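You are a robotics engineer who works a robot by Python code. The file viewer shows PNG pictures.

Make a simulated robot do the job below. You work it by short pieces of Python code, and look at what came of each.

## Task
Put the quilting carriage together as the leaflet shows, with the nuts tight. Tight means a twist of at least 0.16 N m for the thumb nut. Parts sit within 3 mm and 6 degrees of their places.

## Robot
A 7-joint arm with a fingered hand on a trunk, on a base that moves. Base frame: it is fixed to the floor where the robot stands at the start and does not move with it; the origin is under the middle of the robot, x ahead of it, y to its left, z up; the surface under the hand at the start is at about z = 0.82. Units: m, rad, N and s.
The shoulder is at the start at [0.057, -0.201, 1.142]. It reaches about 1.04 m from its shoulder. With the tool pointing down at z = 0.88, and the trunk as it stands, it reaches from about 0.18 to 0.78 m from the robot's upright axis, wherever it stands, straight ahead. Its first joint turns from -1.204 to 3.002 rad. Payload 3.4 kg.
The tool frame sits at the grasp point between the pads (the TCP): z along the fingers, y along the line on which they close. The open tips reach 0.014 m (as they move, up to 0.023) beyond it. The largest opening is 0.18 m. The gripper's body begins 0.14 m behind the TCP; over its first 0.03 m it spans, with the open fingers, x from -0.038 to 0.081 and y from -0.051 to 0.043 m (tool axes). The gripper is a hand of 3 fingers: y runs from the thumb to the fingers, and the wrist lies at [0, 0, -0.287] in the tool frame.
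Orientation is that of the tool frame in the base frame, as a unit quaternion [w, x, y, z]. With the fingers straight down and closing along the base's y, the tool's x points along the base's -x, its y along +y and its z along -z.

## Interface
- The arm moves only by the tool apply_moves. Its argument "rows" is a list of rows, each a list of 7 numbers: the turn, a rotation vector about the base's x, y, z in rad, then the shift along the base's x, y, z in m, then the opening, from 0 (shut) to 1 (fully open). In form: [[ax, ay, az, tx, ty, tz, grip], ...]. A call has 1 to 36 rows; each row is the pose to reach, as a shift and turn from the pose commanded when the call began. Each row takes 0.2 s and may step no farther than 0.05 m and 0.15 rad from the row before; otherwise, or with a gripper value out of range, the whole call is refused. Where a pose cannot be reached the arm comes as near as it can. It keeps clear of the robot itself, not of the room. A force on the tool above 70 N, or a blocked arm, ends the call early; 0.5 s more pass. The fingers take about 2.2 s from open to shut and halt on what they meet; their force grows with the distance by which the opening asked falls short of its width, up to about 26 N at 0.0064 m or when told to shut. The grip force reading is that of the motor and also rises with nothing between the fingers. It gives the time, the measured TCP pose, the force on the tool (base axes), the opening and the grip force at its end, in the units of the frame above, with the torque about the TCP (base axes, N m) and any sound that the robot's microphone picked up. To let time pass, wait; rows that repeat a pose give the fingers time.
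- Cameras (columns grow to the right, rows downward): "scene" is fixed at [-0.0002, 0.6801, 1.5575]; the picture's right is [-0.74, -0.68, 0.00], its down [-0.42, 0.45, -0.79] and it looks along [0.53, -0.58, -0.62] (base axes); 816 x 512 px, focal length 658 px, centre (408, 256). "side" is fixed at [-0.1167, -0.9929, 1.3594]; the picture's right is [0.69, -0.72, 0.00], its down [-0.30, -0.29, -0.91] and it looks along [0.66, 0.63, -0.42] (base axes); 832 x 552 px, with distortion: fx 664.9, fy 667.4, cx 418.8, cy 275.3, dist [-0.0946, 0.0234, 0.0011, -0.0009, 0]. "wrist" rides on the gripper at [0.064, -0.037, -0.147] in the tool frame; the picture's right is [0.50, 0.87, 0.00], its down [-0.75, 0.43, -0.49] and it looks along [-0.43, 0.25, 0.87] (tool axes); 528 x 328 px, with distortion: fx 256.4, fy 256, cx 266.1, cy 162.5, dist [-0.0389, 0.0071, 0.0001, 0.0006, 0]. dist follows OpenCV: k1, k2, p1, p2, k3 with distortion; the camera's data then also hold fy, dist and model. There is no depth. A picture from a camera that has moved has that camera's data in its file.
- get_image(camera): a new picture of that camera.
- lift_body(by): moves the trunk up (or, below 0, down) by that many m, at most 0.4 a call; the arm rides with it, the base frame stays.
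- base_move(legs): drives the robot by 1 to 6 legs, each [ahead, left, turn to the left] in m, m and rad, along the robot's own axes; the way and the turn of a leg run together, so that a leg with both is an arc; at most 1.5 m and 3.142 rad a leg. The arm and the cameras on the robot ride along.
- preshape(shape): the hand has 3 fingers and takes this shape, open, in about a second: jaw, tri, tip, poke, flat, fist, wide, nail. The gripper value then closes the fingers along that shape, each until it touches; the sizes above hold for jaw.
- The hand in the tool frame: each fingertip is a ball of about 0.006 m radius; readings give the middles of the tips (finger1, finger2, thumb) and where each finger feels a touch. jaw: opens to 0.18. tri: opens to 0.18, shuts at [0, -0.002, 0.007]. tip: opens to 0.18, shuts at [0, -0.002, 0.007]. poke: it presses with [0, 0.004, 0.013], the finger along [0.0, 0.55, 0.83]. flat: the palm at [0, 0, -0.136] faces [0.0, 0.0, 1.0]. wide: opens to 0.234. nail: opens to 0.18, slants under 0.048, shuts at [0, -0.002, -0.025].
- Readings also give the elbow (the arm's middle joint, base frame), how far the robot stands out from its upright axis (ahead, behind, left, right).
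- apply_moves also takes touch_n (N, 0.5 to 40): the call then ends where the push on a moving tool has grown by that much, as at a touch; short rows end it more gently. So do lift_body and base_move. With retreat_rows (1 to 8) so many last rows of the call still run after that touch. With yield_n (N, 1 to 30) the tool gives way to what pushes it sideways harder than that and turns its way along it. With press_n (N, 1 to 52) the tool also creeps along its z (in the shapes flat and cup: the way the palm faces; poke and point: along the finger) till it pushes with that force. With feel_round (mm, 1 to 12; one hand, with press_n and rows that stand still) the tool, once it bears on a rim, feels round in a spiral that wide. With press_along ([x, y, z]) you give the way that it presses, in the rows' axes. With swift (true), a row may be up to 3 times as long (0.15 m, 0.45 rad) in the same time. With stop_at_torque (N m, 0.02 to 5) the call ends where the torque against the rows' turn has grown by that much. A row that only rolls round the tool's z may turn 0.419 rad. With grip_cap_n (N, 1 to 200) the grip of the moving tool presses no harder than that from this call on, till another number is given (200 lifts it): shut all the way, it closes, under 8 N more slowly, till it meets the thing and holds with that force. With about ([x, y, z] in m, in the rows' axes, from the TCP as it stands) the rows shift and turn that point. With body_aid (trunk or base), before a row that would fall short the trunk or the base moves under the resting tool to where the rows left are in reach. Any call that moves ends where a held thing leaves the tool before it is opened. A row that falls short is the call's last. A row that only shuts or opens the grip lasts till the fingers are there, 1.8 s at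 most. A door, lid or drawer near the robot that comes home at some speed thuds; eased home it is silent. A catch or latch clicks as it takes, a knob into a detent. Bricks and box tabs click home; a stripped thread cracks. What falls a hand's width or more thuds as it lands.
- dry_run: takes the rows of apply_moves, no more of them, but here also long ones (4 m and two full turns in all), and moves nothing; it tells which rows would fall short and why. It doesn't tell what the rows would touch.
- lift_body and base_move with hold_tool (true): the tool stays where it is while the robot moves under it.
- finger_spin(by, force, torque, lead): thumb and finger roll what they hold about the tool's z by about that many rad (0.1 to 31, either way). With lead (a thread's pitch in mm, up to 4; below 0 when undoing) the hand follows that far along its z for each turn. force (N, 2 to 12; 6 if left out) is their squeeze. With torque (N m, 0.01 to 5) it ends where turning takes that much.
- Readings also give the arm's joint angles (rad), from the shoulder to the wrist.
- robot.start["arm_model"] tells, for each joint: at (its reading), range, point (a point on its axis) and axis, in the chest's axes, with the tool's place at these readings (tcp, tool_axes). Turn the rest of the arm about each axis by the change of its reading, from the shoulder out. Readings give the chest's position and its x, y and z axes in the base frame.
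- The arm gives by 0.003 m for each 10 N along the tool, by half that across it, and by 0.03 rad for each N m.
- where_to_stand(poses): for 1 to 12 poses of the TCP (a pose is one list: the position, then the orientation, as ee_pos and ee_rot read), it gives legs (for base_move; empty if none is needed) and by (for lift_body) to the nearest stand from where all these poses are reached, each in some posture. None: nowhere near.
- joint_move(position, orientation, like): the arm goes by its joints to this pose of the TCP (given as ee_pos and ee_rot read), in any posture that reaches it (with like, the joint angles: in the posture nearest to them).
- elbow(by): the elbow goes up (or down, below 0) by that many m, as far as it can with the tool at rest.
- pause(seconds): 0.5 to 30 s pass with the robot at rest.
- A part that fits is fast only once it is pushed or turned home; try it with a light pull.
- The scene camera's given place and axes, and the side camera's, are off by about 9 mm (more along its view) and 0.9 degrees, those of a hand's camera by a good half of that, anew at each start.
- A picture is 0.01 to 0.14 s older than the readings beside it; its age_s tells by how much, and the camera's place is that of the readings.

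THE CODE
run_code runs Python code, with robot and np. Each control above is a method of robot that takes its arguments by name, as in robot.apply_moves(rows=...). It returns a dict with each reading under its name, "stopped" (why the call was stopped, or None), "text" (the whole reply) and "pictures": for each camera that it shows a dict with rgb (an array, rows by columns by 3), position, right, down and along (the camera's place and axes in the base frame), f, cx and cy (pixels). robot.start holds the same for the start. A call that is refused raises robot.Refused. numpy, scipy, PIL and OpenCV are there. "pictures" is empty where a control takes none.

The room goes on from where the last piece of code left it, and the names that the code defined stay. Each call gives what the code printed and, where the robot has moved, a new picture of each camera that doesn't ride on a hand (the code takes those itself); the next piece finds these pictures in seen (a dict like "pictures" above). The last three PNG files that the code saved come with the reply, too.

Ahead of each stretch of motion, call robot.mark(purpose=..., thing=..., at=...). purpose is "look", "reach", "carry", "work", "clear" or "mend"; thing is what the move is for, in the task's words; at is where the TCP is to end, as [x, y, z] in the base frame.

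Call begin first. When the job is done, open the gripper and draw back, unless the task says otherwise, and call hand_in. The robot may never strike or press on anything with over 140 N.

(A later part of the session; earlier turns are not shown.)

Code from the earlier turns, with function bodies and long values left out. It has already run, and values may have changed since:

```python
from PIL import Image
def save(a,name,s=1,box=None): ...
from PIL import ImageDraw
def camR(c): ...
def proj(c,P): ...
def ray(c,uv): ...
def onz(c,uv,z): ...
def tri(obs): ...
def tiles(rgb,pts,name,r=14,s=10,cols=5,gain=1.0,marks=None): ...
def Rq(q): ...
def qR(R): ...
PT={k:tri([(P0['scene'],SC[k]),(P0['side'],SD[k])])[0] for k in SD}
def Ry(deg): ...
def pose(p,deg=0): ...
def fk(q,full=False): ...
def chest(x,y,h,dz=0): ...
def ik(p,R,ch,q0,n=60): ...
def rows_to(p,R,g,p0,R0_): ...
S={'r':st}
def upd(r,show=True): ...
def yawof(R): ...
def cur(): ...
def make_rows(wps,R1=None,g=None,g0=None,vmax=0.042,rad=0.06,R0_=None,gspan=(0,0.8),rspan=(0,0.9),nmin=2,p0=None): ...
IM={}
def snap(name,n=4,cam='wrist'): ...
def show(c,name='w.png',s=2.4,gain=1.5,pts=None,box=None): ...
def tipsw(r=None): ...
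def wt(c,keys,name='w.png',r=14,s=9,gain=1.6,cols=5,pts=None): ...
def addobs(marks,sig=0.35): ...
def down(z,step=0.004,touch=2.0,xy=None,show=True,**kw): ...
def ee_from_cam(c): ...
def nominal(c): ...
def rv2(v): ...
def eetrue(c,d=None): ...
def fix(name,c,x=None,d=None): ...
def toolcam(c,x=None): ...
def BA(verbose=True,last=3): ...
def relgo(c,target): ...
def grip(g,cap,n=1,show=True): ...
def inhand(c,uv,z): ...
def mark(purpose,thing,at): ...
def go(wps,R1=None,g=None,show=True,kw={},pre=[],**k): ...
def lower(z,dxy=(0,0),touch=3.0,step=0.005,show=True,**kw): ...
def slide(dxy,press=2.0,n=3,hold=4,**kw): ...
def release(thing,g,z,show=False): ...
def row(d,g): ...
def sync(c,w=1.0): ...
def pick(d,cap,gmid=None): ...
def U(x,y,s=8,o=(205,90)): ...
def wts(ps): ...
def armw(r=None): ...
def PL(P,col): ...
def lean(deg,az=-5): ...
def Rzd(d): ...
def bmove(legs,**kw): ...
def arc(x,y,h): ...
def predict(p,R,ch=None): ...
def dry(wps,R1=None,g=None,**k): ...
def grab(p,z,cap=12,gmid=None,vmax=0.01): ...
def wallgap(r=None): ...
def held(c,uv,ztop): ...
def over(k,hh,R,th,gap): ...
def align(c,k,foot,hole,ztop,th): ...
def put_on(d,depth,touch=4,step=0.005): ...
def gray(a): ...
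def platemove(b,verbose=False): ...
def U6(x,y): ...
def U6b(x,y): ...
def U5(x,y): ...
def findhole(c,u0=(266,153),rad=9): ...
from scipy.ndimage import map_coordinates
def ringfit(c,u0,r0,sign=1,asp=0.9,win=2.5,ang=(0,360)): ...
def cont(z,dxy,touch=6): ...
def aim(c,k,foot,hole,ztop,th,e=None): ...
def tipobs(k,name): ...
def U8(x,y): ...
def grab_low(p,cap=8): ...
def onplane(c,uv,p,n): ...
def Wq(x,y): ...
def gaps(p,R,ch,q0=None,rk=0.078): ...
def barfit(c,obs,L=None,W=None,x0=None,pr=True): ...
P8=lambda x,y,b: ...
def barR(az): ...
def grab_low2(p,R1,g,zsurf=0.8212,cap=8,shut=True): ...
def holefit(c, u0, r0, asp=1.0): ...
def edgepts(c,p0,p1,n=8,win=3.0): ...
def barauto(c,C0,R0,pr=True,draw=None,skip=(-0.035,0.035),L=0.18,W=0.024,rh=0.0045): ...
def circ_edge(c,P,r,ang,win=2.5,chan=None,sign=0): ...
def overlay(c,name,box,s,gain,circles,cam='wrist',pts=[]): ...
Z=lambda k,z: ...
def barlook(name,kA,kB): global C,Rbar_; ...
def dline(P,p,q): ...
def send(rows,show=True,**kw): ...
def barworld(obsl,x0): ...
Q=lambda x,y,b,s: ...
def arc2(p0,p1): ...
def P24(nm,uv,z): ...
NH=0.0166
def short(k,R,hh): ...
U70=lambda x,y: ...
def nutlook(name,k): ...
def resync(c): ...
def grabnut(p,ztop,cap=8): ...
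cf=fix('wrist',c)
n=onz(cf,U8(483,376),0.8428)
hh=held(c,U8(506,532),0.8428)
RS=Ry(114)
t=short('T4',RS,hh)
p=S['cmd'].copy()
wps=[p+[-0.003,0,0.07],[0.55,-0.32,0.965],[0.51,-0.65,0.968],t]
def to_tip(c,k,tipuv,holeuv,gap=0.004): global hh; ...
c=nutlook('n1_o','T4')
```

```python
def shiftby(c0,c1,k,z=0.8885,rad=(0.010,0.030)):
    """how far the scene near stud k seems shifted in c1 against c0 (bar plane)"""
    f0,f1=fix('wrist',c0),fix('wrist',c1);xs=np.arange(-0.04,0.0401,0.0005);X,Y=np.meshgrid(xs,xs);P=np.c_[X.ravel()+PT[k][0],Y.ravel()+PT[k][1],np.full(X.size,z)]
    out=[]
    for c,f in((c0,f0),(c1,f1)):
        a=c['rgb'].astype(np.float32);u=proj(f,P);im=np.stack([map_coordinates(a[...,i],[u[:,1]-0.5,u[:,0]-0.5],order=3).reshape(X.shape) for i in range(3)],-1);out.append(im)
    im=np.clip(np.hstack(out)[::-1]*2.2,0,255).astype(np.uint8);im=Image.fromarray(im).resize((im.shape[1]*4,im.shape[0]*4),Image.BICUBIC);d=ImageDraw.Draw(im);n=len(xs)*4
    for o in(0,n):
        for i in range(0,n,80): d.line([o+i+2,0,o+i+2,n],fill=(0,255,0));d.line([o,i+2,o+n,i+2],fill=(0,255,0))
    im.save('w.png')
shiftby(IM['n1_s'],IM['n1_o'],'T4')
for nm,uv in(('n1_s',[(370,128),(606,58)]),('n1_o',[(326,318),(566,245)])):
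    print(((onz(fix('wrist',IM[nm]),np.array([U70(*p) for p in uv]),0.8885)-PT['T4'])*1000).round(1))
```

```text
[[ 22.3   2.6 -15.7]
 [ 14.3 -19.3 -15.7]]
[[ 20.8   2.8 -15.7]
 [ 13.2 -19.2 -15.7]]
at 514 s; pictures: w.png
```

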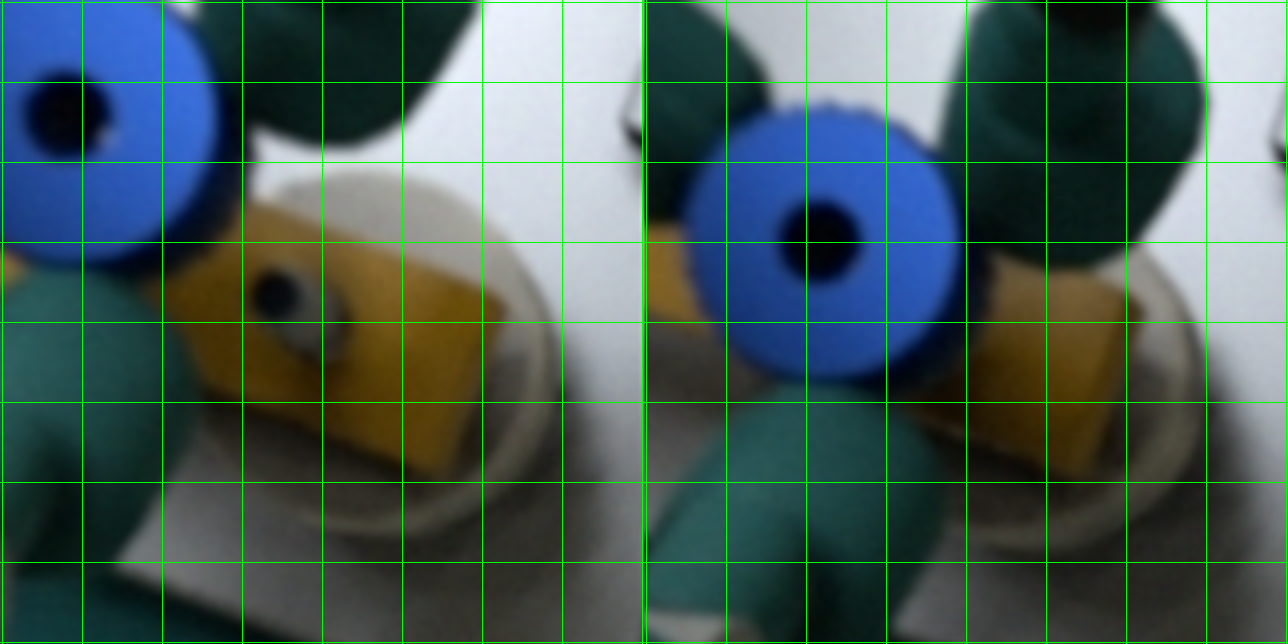

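```python
PT['T4'][:2]+=[-0.0013,0.0001]
def nut_on(dxy,gap):
    zs=[0.001,gap-0.002,gap-0.0005,gap+0.001,gap+0.003,gap+0.0055,gap+0.008,gap+0.0095,gap+0.011,gap+0.0125,gap+0.014]
    z0=cur()[0][2];r=send([row([dxy[0],dxy[1],-z],S['g']) for z in zs],touch_n=2.5);print('past tip',round((z0-cur()[0][2]-gap)*1000,1));return r
r=nut_on((0.0001,0.0009),0.0046)
c=nutlook('n1_on','T4')
```

```text
t 516.1 p [ 0.517  -0.7099  0.9126] yaw 113.4 tilt [-3.9 -2.2] F [-0.9, -0.2, 1.6] M [-0.03, -0.05, 0.0] open 0.025 gf 8.2 stopped stopped in row 11: the force on the tool changed by as much as was asked; the commanded pose now lies on the row's line, as far along as the tool got
    fingertips: [[0.0161, 0.0102, 0.0067], [-0.0163, 0.0086, 0.0065], [-0.0004, -0.0165, 0.0069]]
    touch: [[0.0137, 0.0078, 0.0068], [-0.0122, 0.0082, 0.0069], [0.0, -0.0125, 0.0065]]
    joint angles: [-0.269, 1.571, 0.593, 0.874, -1.714, 1.728, -0.925]
    joints allow a turn about the tool's z of: [3.84, -1.92]
    stops so far: 1
    stopped in row 11: the force on the tool changed by as much as was asked; the commanded pose now lies on the row's line, as far along as the tool got
    err [-1.  -0.7  0. ]
past tip 9.1
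nut bottom - tip [ 0.  -0.5 -9.3] ee-cmd [-1.4 -1.3  0. ]
side crop 574 370
at 516 s; pictures: scene, side, w.png, s1.png
```

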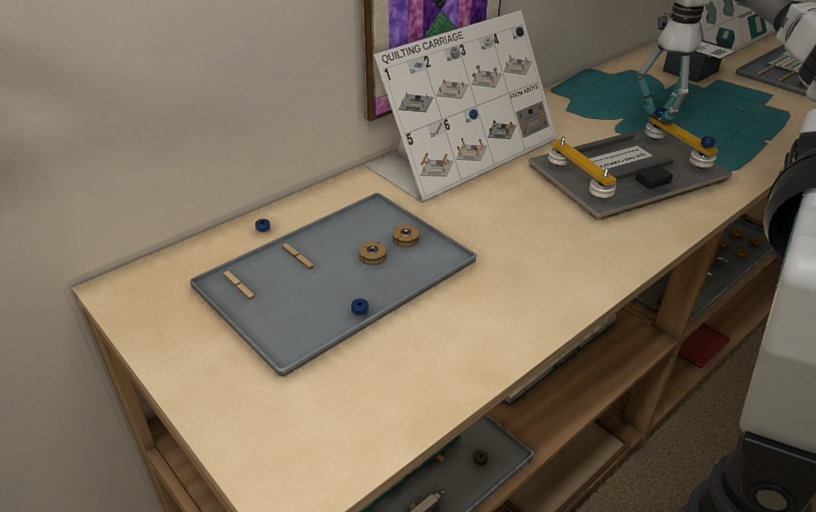

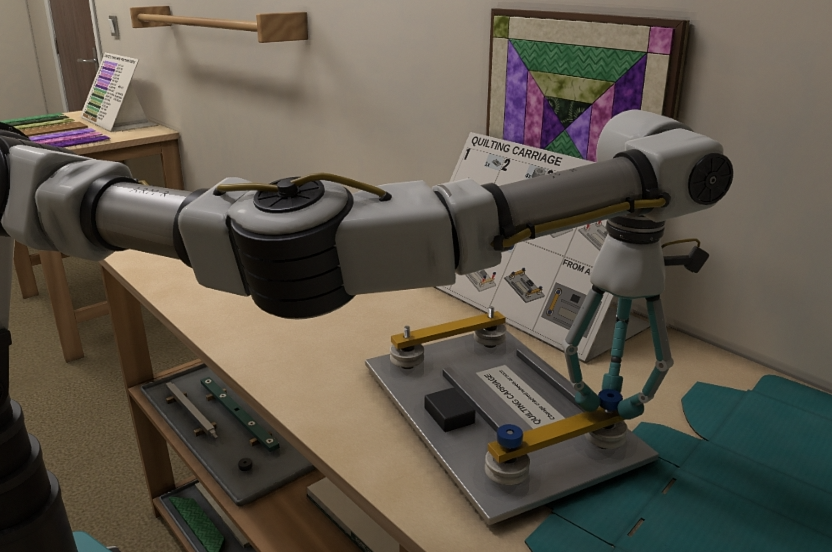

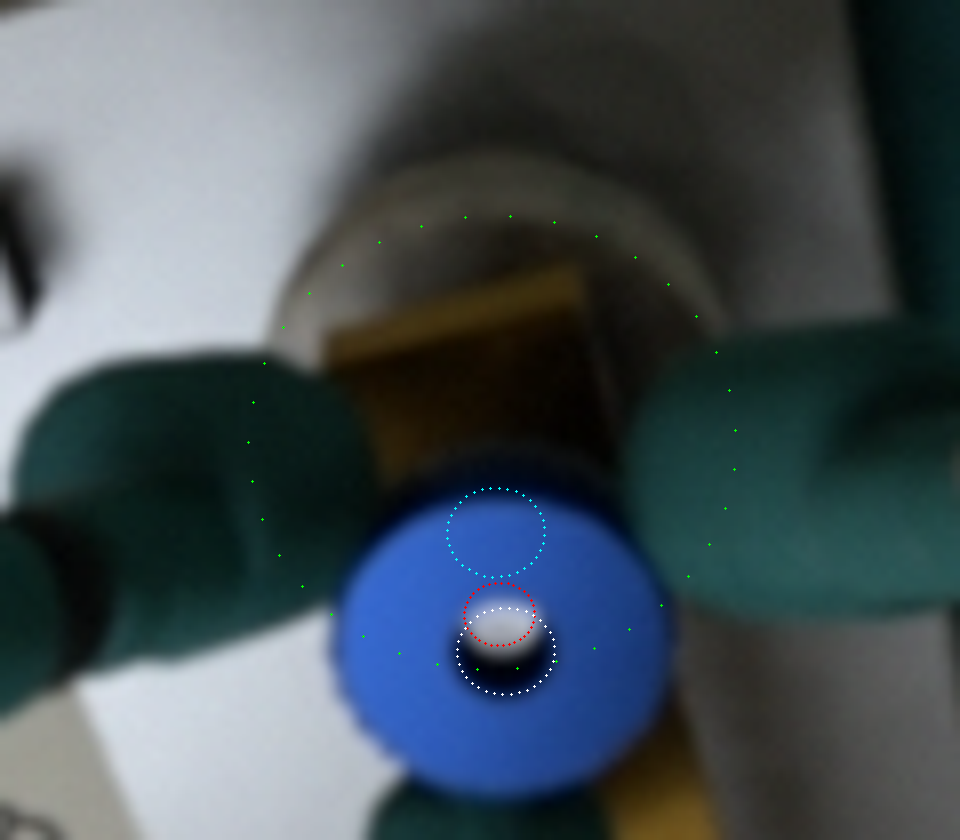

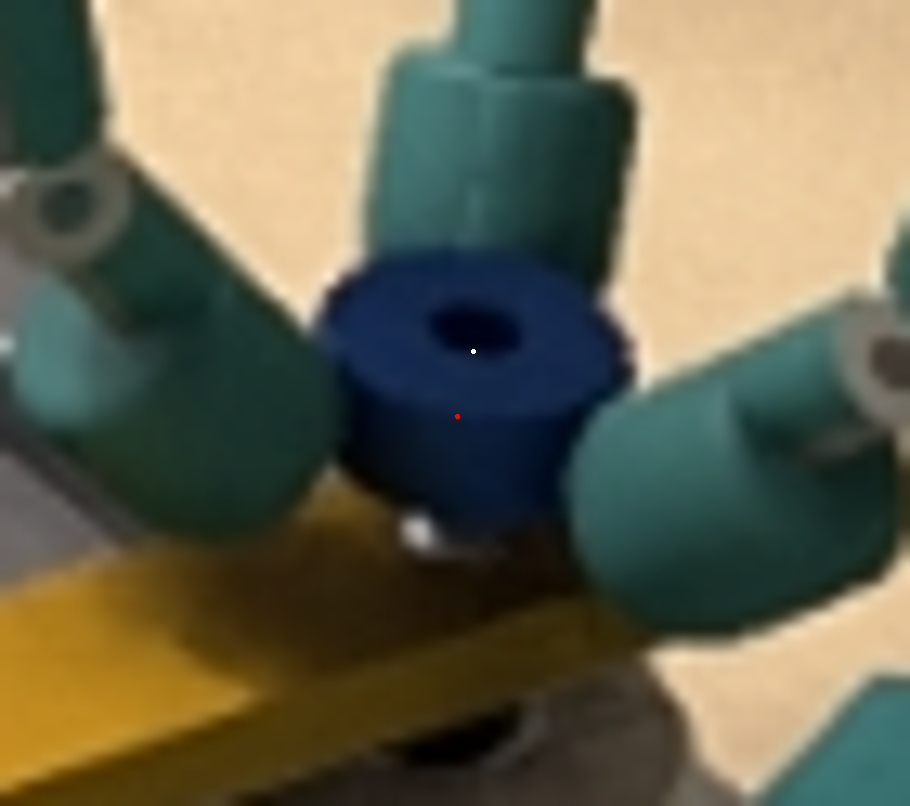

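```python
mark('work','thumb nut',[cur()[0][0],cur()[0][1],0.907])
r=robot.finger_spin(by=31,force=6,torque=0.24,lead=1.25);upd(r)
c=nutlook('n1_sp','T4');show(c,'w2.png',s=8,gain=2.5,pts={},box=(205,85,325,190));platemove(IM['side_n1_sp'])
```

```text
t 579.6 p [ 0.5162 -0.7112  0.9094] yaw -86.5 tilt [-5.7 -0.2] F [0.1, -0.5, -0.5] M [0.03, 0.03, 0.01] open 0.0351 gf 0.0 stopped None
    mean force: [0.23, -0.25, -0.35]
    fingertips: [[0.021, 0.0117, 0.0074], [-0.0209, 0.0119, 0.0073], [-0.0003, -0.0239, 0.0066]]
    joint angles: [0.016, 1.873, -0.393, 0.897, -1.028, 1.398, 2.51]
    stops so far: 1
    fingers rolled: 19.199
    strokes: 7
nut bottom - tip [  3.9   1.  -12.6] ee-cmd [-1.  -1.5 -3.3]
side crop 574 370
plate moved mm,mm,mrad [1.07 0.27 3.36] patches 7
at 580 s; pictures: scene, side, w.png, s1.png, w2.png
```

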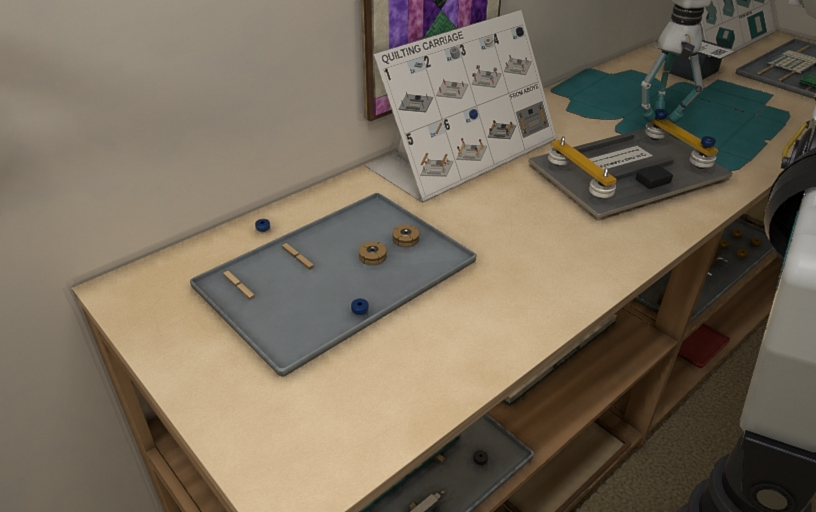

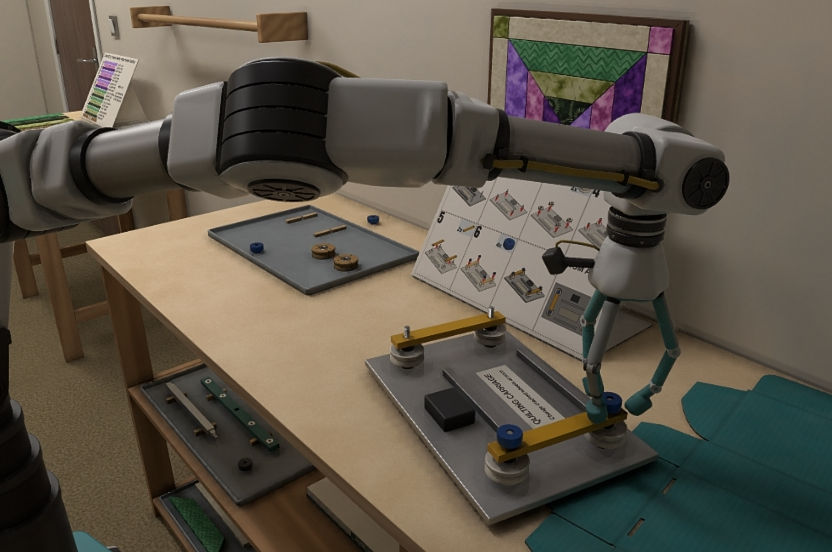

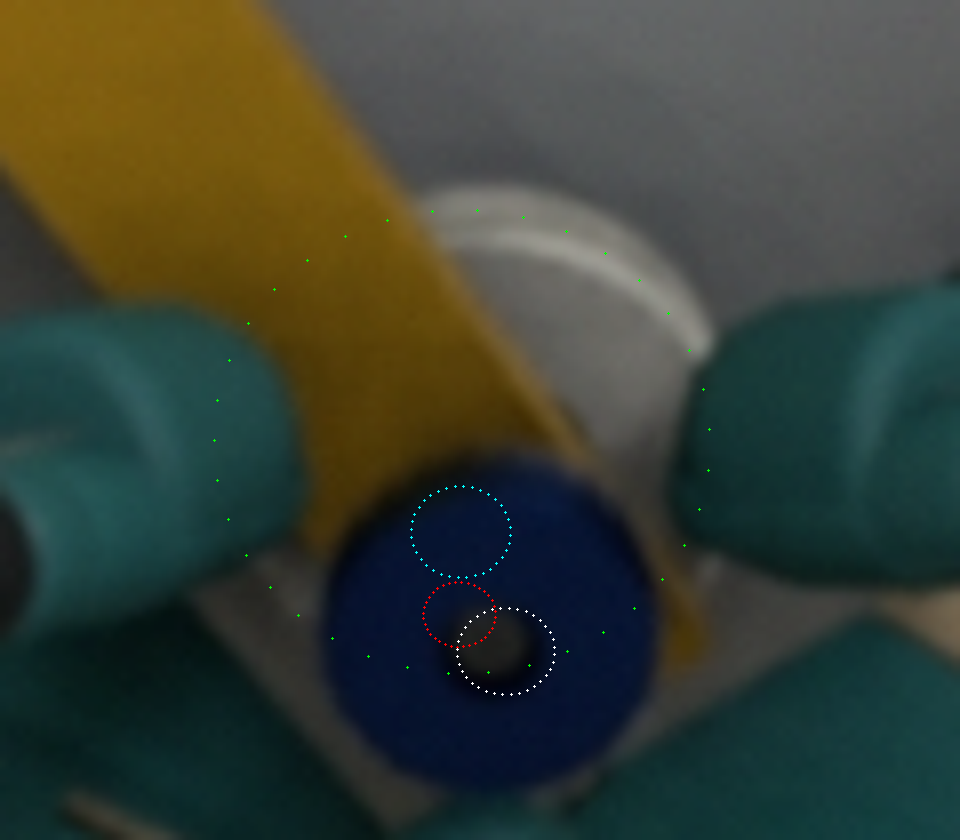

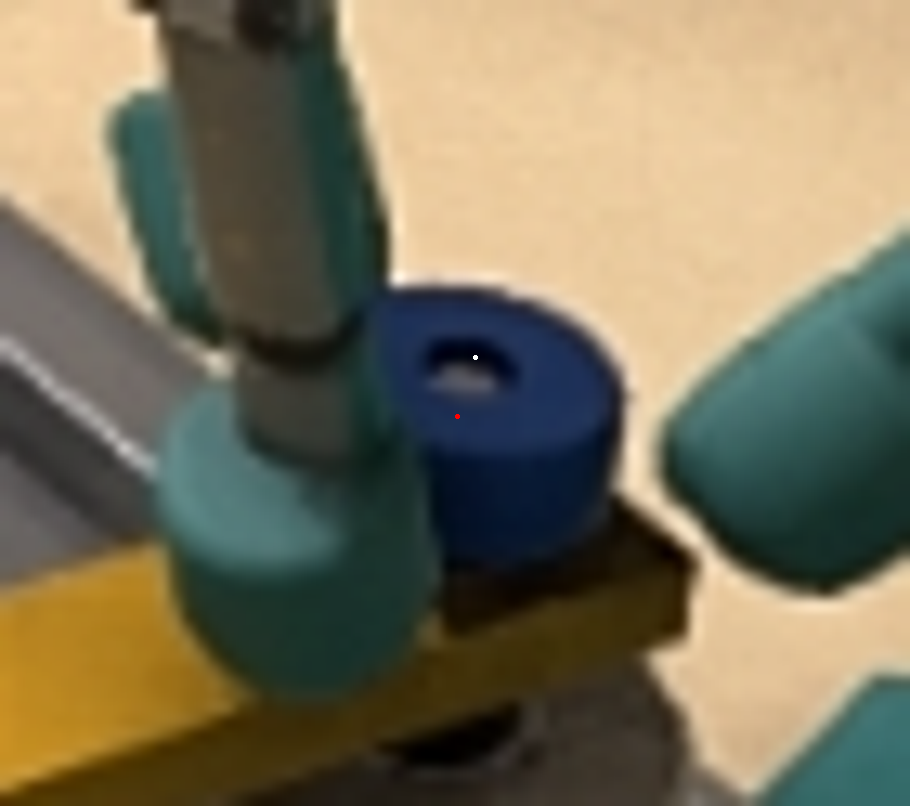

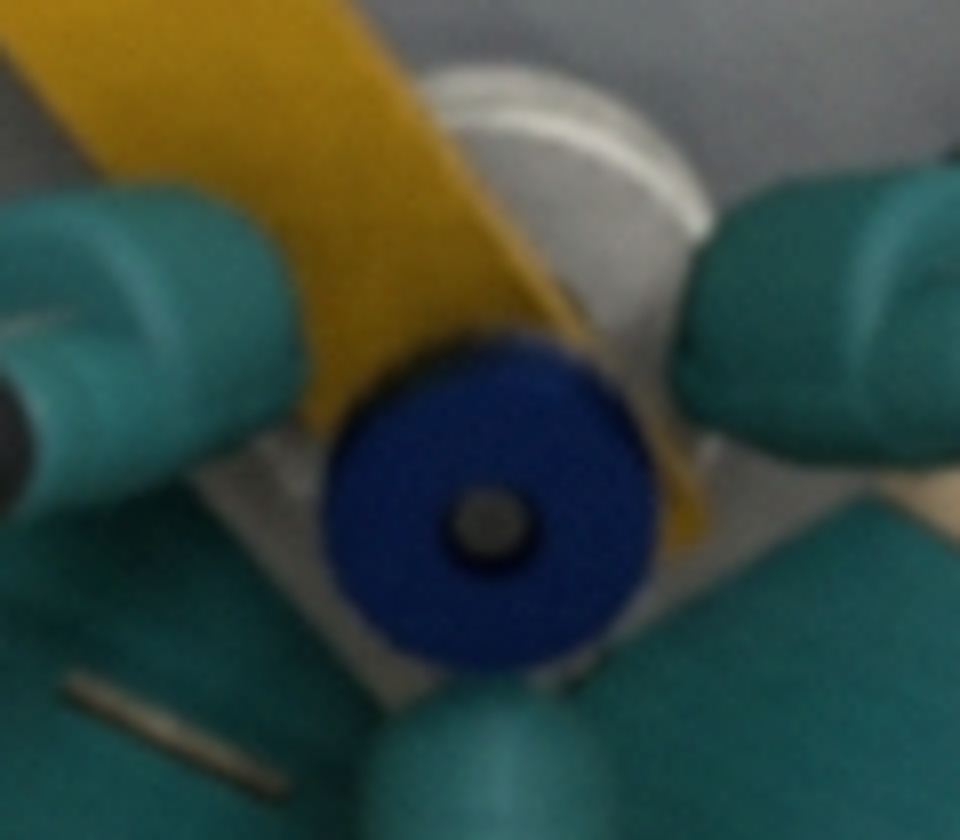

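```python
r=robot.finger_spin(by=14,force=6,torque=0.24,lead=1.25);upd(r)
c=nutlook('n1_sp2','T4');show(c,'w2.png',s=8,gain=2.5,pts={},box=(205,85,325,190));platemove(IM['side_n1_sp2'])
```

```text
t 632.0 p [ 0.5165 -0.7134  0.9058] yaw -75.9 tilt [-17.2   0.7] F [-0.1, 0.3, 0.4] M [0.02, -0.01, -0.02] open 0.0361 gf 0.1 stopped the twist at the wrist rose to the torque asked for
    mean force: [-0.11, -0.22, -0.33]
    fingertips: [[0.0212, 0.0124, 0.0081], [-0.021, 0.0133, 0.0061], [-0.0003, -0.0239, 0.0066]]
    joint angles: [-0.108, 1.955, -0.49, 0.897, -0.813, 1.318, 2.258]
    stops so far: 1
    fingers rolled: 5.969
    strokes: 6
    stopped: the twist at the wrist rose to the torque asked for
nut bottom - tip [  3.2  -1.7 -16.2] ee-cmd [-1.6 -4.5 -6.9]
side crop 574 370
plate moved mm,mm,mrad [0.96 0.13 3.07] patches 7
at 632 s; pictures: scene, side, w.png, s1.png, w2.png
```

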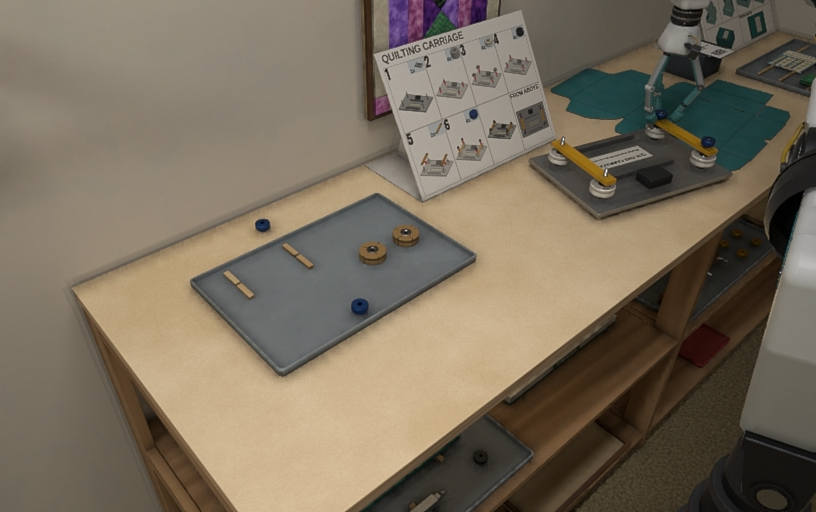

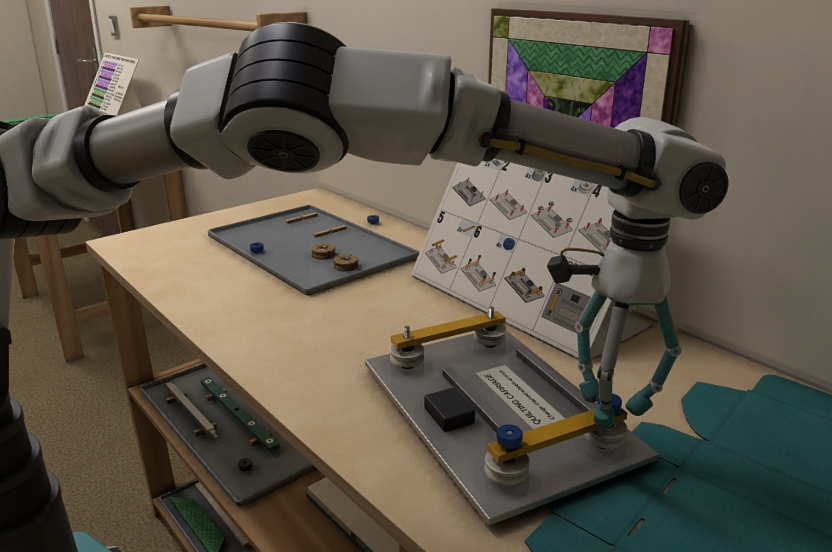

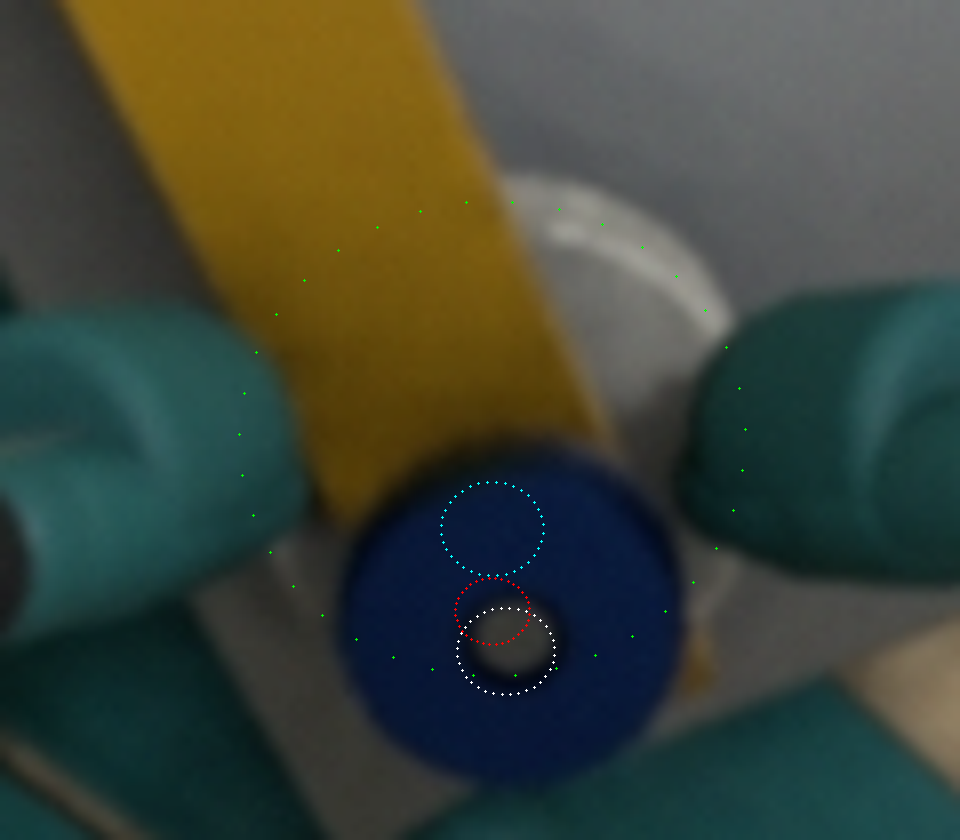

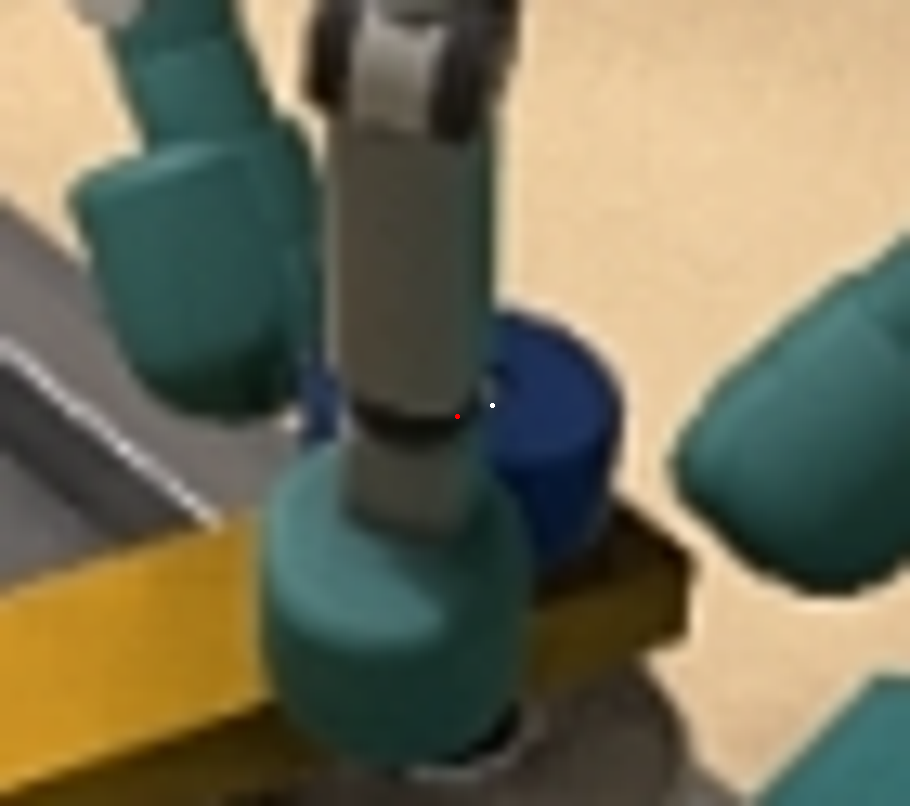

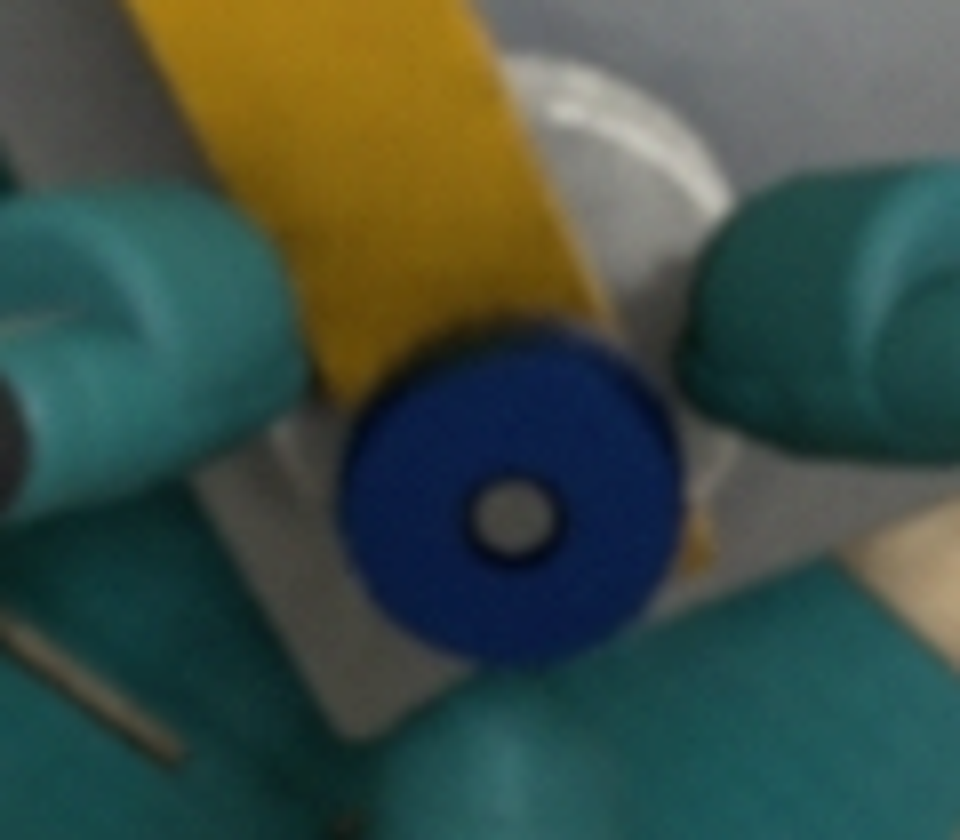

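```python
def snug(c,tq=0.22,maxa=0.5):
    resync(c);y0=yawof(cur()[1]);zt=S['Rc'][:,2]
    rows=[[0,0,0,0,0,0,0.0]]+[[float(x) for x in zt*a]+[0,0,0,0.0] for a in np.arange(0.025,maxa,0.025)]
    r=send(rows,grip_cap_n=14,stop_at_torque=tq);print('turned',np.radians((y0-yawof(cur()[1])+180)%360-180));return r
r=snug(c)
c=snap('n1_chk');show(c,'w.png',s=8,gain=2.5,pts={},box=(205,85,325,190))
```

```text
t 635.9 p [ 0.516  -0.713   0.9056] yaw -87.6 tilt [-15.7   6.7] F [-0.2, 0.5, 0.0] M [0.01, -0.02, 0.2] open 0.0255 gf 13.5 stopped stopped in row 11: the torque grew by the amount asked; the commanded pose is now the measured one
    fingertips: [[0.0181, 0.0091, 0.0073], [-0.0134, 0.0091, 0.0068], [0.0002, -0.0163, 0.0053]]
    touch: [[0.0149, 0.0077, 0.0069], [-0.0098, 0.0083, 0.0068], [0.0002, -0.0125, 0.0058]]
    joint angles: [-0.115, 1.965, -0.513, 0.901, -0.778, 1.309, 2.449]
    joints allow a turn about the tool's z of: [1.396, -5.411]
    stops so far: 1
    stopped in row 11: the torque grew by the amount asked; the commanded pose is now the measured one
    cmd reset
    err [0. 0. 0.]
turned 0.20293267288597655
at 636 s; pictures: scene, side, w.png
```

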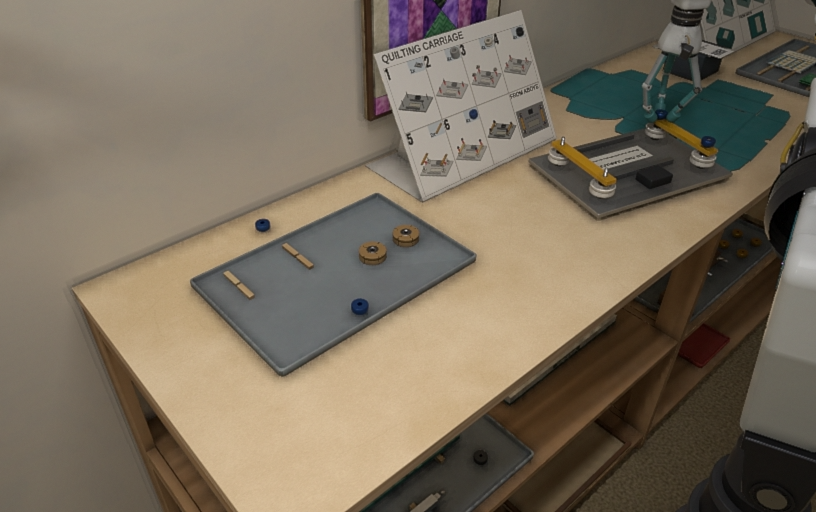

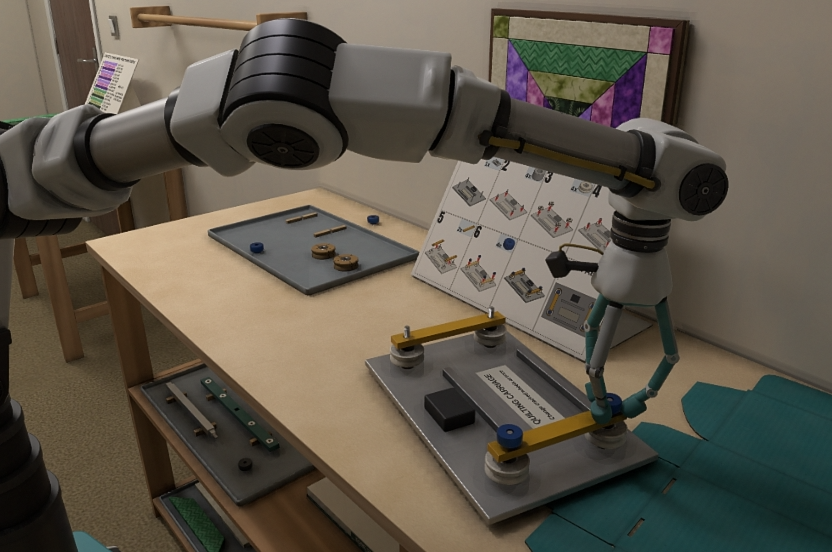

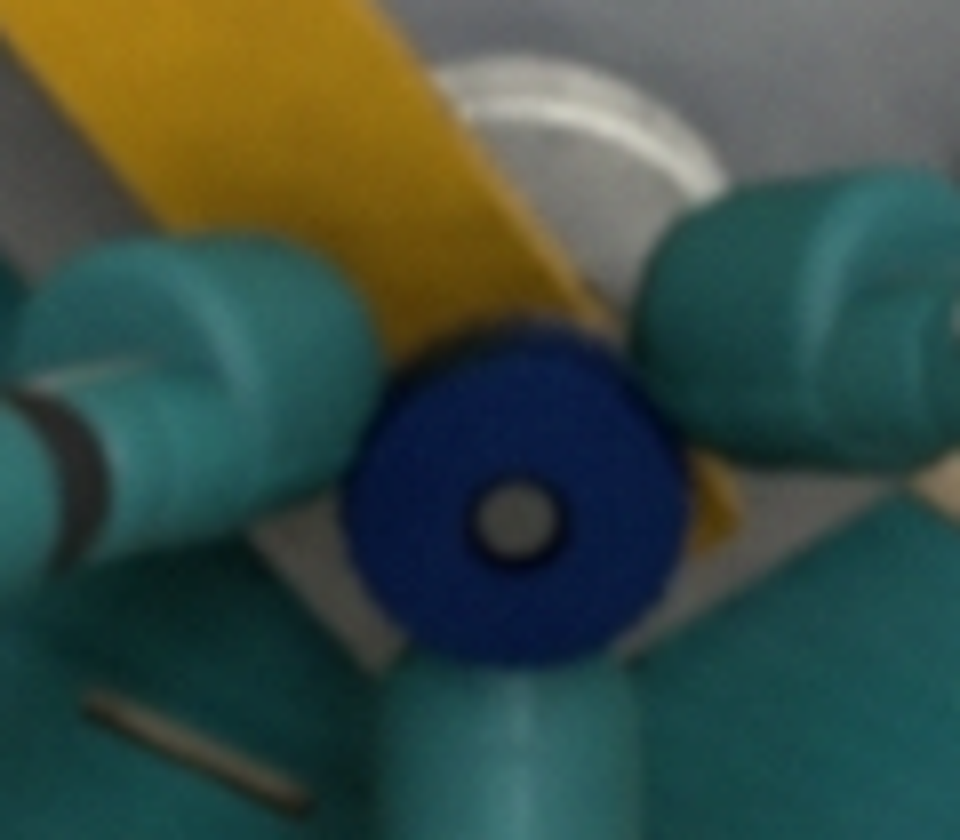

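```python
def steady(n=3):
    M=[]
    for i in range(n):
        r=robot.pause(seconds=0.5);upd(r,False);M.append(r['wrist_torque'][2])
    print(M,np.mean(M),r['mean force'],r['grip_force']);return np.mean(M)
steady()
```

```text
[0.27, 0.29, 0.08] 0.21333333333333335 [0.27, 1.06, -0.24] 14.0
at 638 s; pictures: scene, side
```

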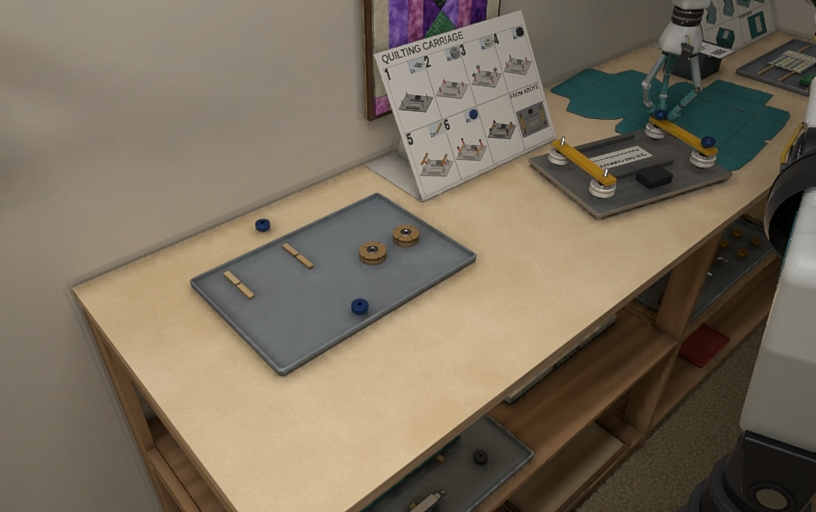

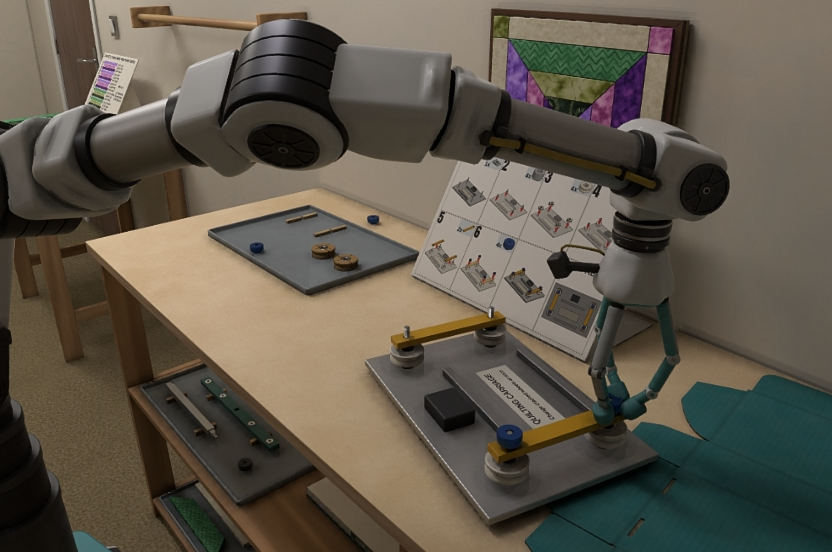

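```python
print(S['r']['text'])
c=snap('n1_chk2');show(c,'w.png',s=6,gain=2.5,pts={},box=(185,70,345,205))
cs=snap('side_n1chk2',n=5,cam='side');show(cs,'s1.png',s=13,gain=1.6,pts={},box=(574,370,654,440));platemove(cs)
```

```text
t: 637.5
ee_pos: [0.5159, -0.7162, 0.9056]
ee_rot: [-0.005, 0.692, 0.722, -0.004]
force: [0.8, -8.6, 0.5]
mean force: [0.27, 1.06, -0.24]
wrist_torque: [0.0, 0.01, 0.08]
opening: 0.0219
grip_force: 14.0
shape: tip
fingertips: [[-0.0018, 0.0171, 0.0029], [-0.0118, 0.0057, 0.0069], [-0.0001, -0.0169, 0.0059]]
touch: [[-0.0007, 0.0133, 0.0025], [-0.009, 0.0036, 0.0071], [0.0014, -0.0125, 0.0063]]
joint angles: [-0.119, 1.965, -0.511, 0.895, -0.78, 1.307, 2.447]
elbow: [0.2132, -0.5332, 1.2737]
trunk travel left (down, up): [-0.258, 0.285]
robot x, y, heading: [-0.0033, -0.0011, 0.198]
stands out: [0.43, 0.28, 0.269, 0.902]
chest position: [0.0313, -0.0015, 1.1506]
chest axes: [[0.9744, 0.1921, -0.117], [-0.1925, 0.9813, 0.0077], [0.1163, 0.015, 0.9931]]
stops so far: 1
plate moved mm,mm,mrad [0.97 0.31 2.83] patches 6
at 638 s; pictures: w.png, s1.png
```

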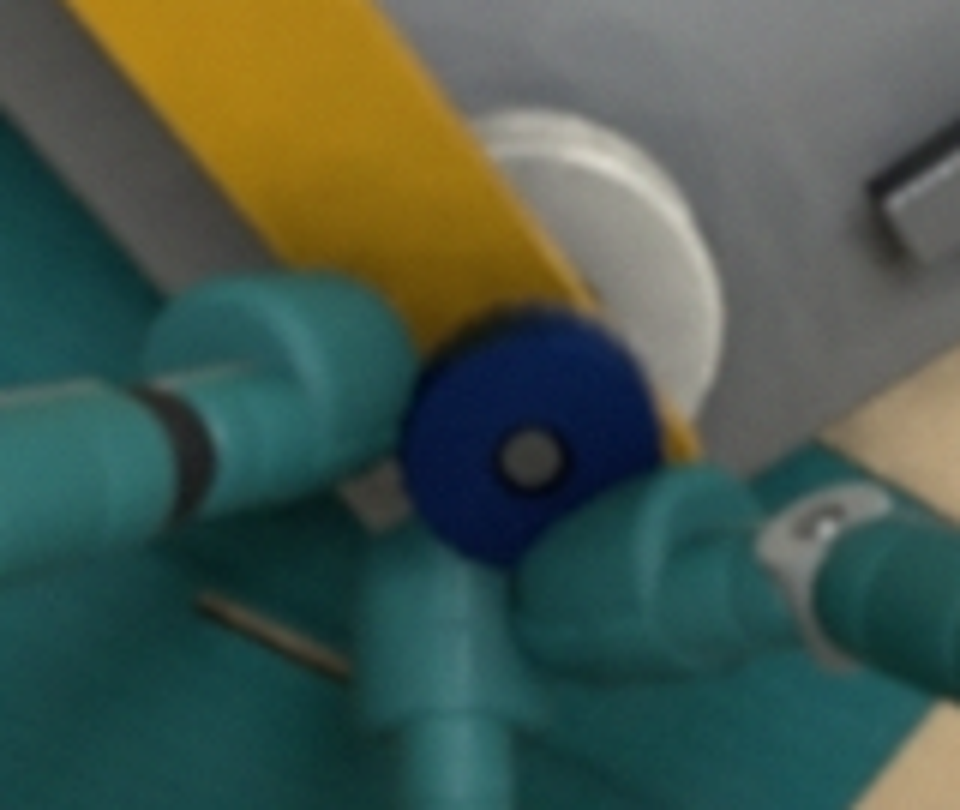

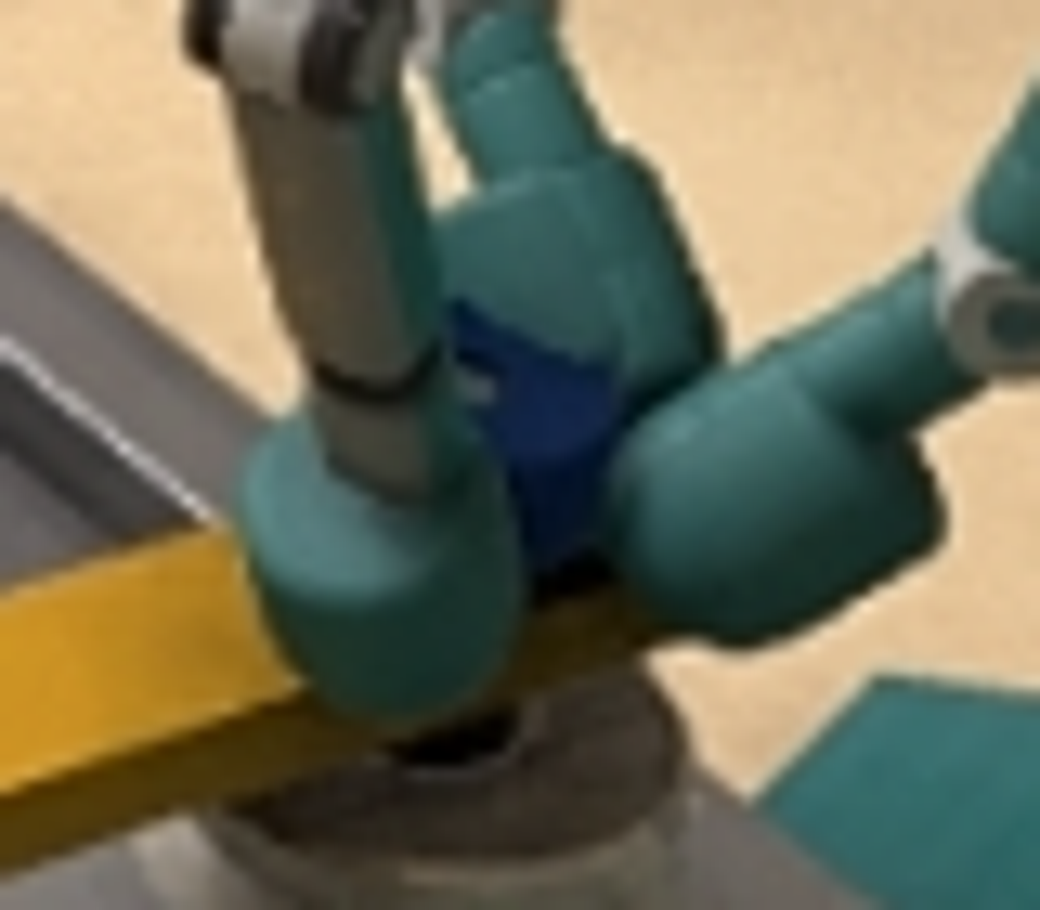

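```python
mark('clear','thumb nut',[0.516,-0.713,0.945])
r=send([row([0,0,0],0.22)]*2)
c=snap('n1_rel');show(c,'w.png',s=6,gain=2.5,pts={},box=(185,70,345,205))
cs=snap('side_n1rel',n=5,cam='side');show(cs,'s1.png',s=13,gain=1.6,pts={},box=(574,370,654,440));platemove(cs)
```

```text
t 640.6 p [ 0.5123 -0.7214  0.9066] yaw -88.1 tilt [-24.   -1.8] F [-0.1, 1.0, -0.2] M [0.0, 0.01, -0.04] open 0.041 gf 0.1 stopped None
    mean force: [-0.03, -3.65, 1.44]
    fingertips: [[0.0271, 0.0141, 0.0076], [-0.0229, 0.0129, 0.0069], [0.0002, -0.0261, 0.0075]]
    touch: [[0.0221, 0.0113, 0.0076], -, -]
    joint angles: [-0.129, 1.965, -0.511, 0.876, -0.777, 1.318, 2.44]
    joints allow a turn about the tool's z of: [0.698, -5.411]
    stops so far: 1
    err [-3.7 -8.4  1. ]
plate moved mm,mm,mrad [1.01 0.27 3.52] patches 7
at 641 s; pictures: scene, side, w.png, s1.png
```

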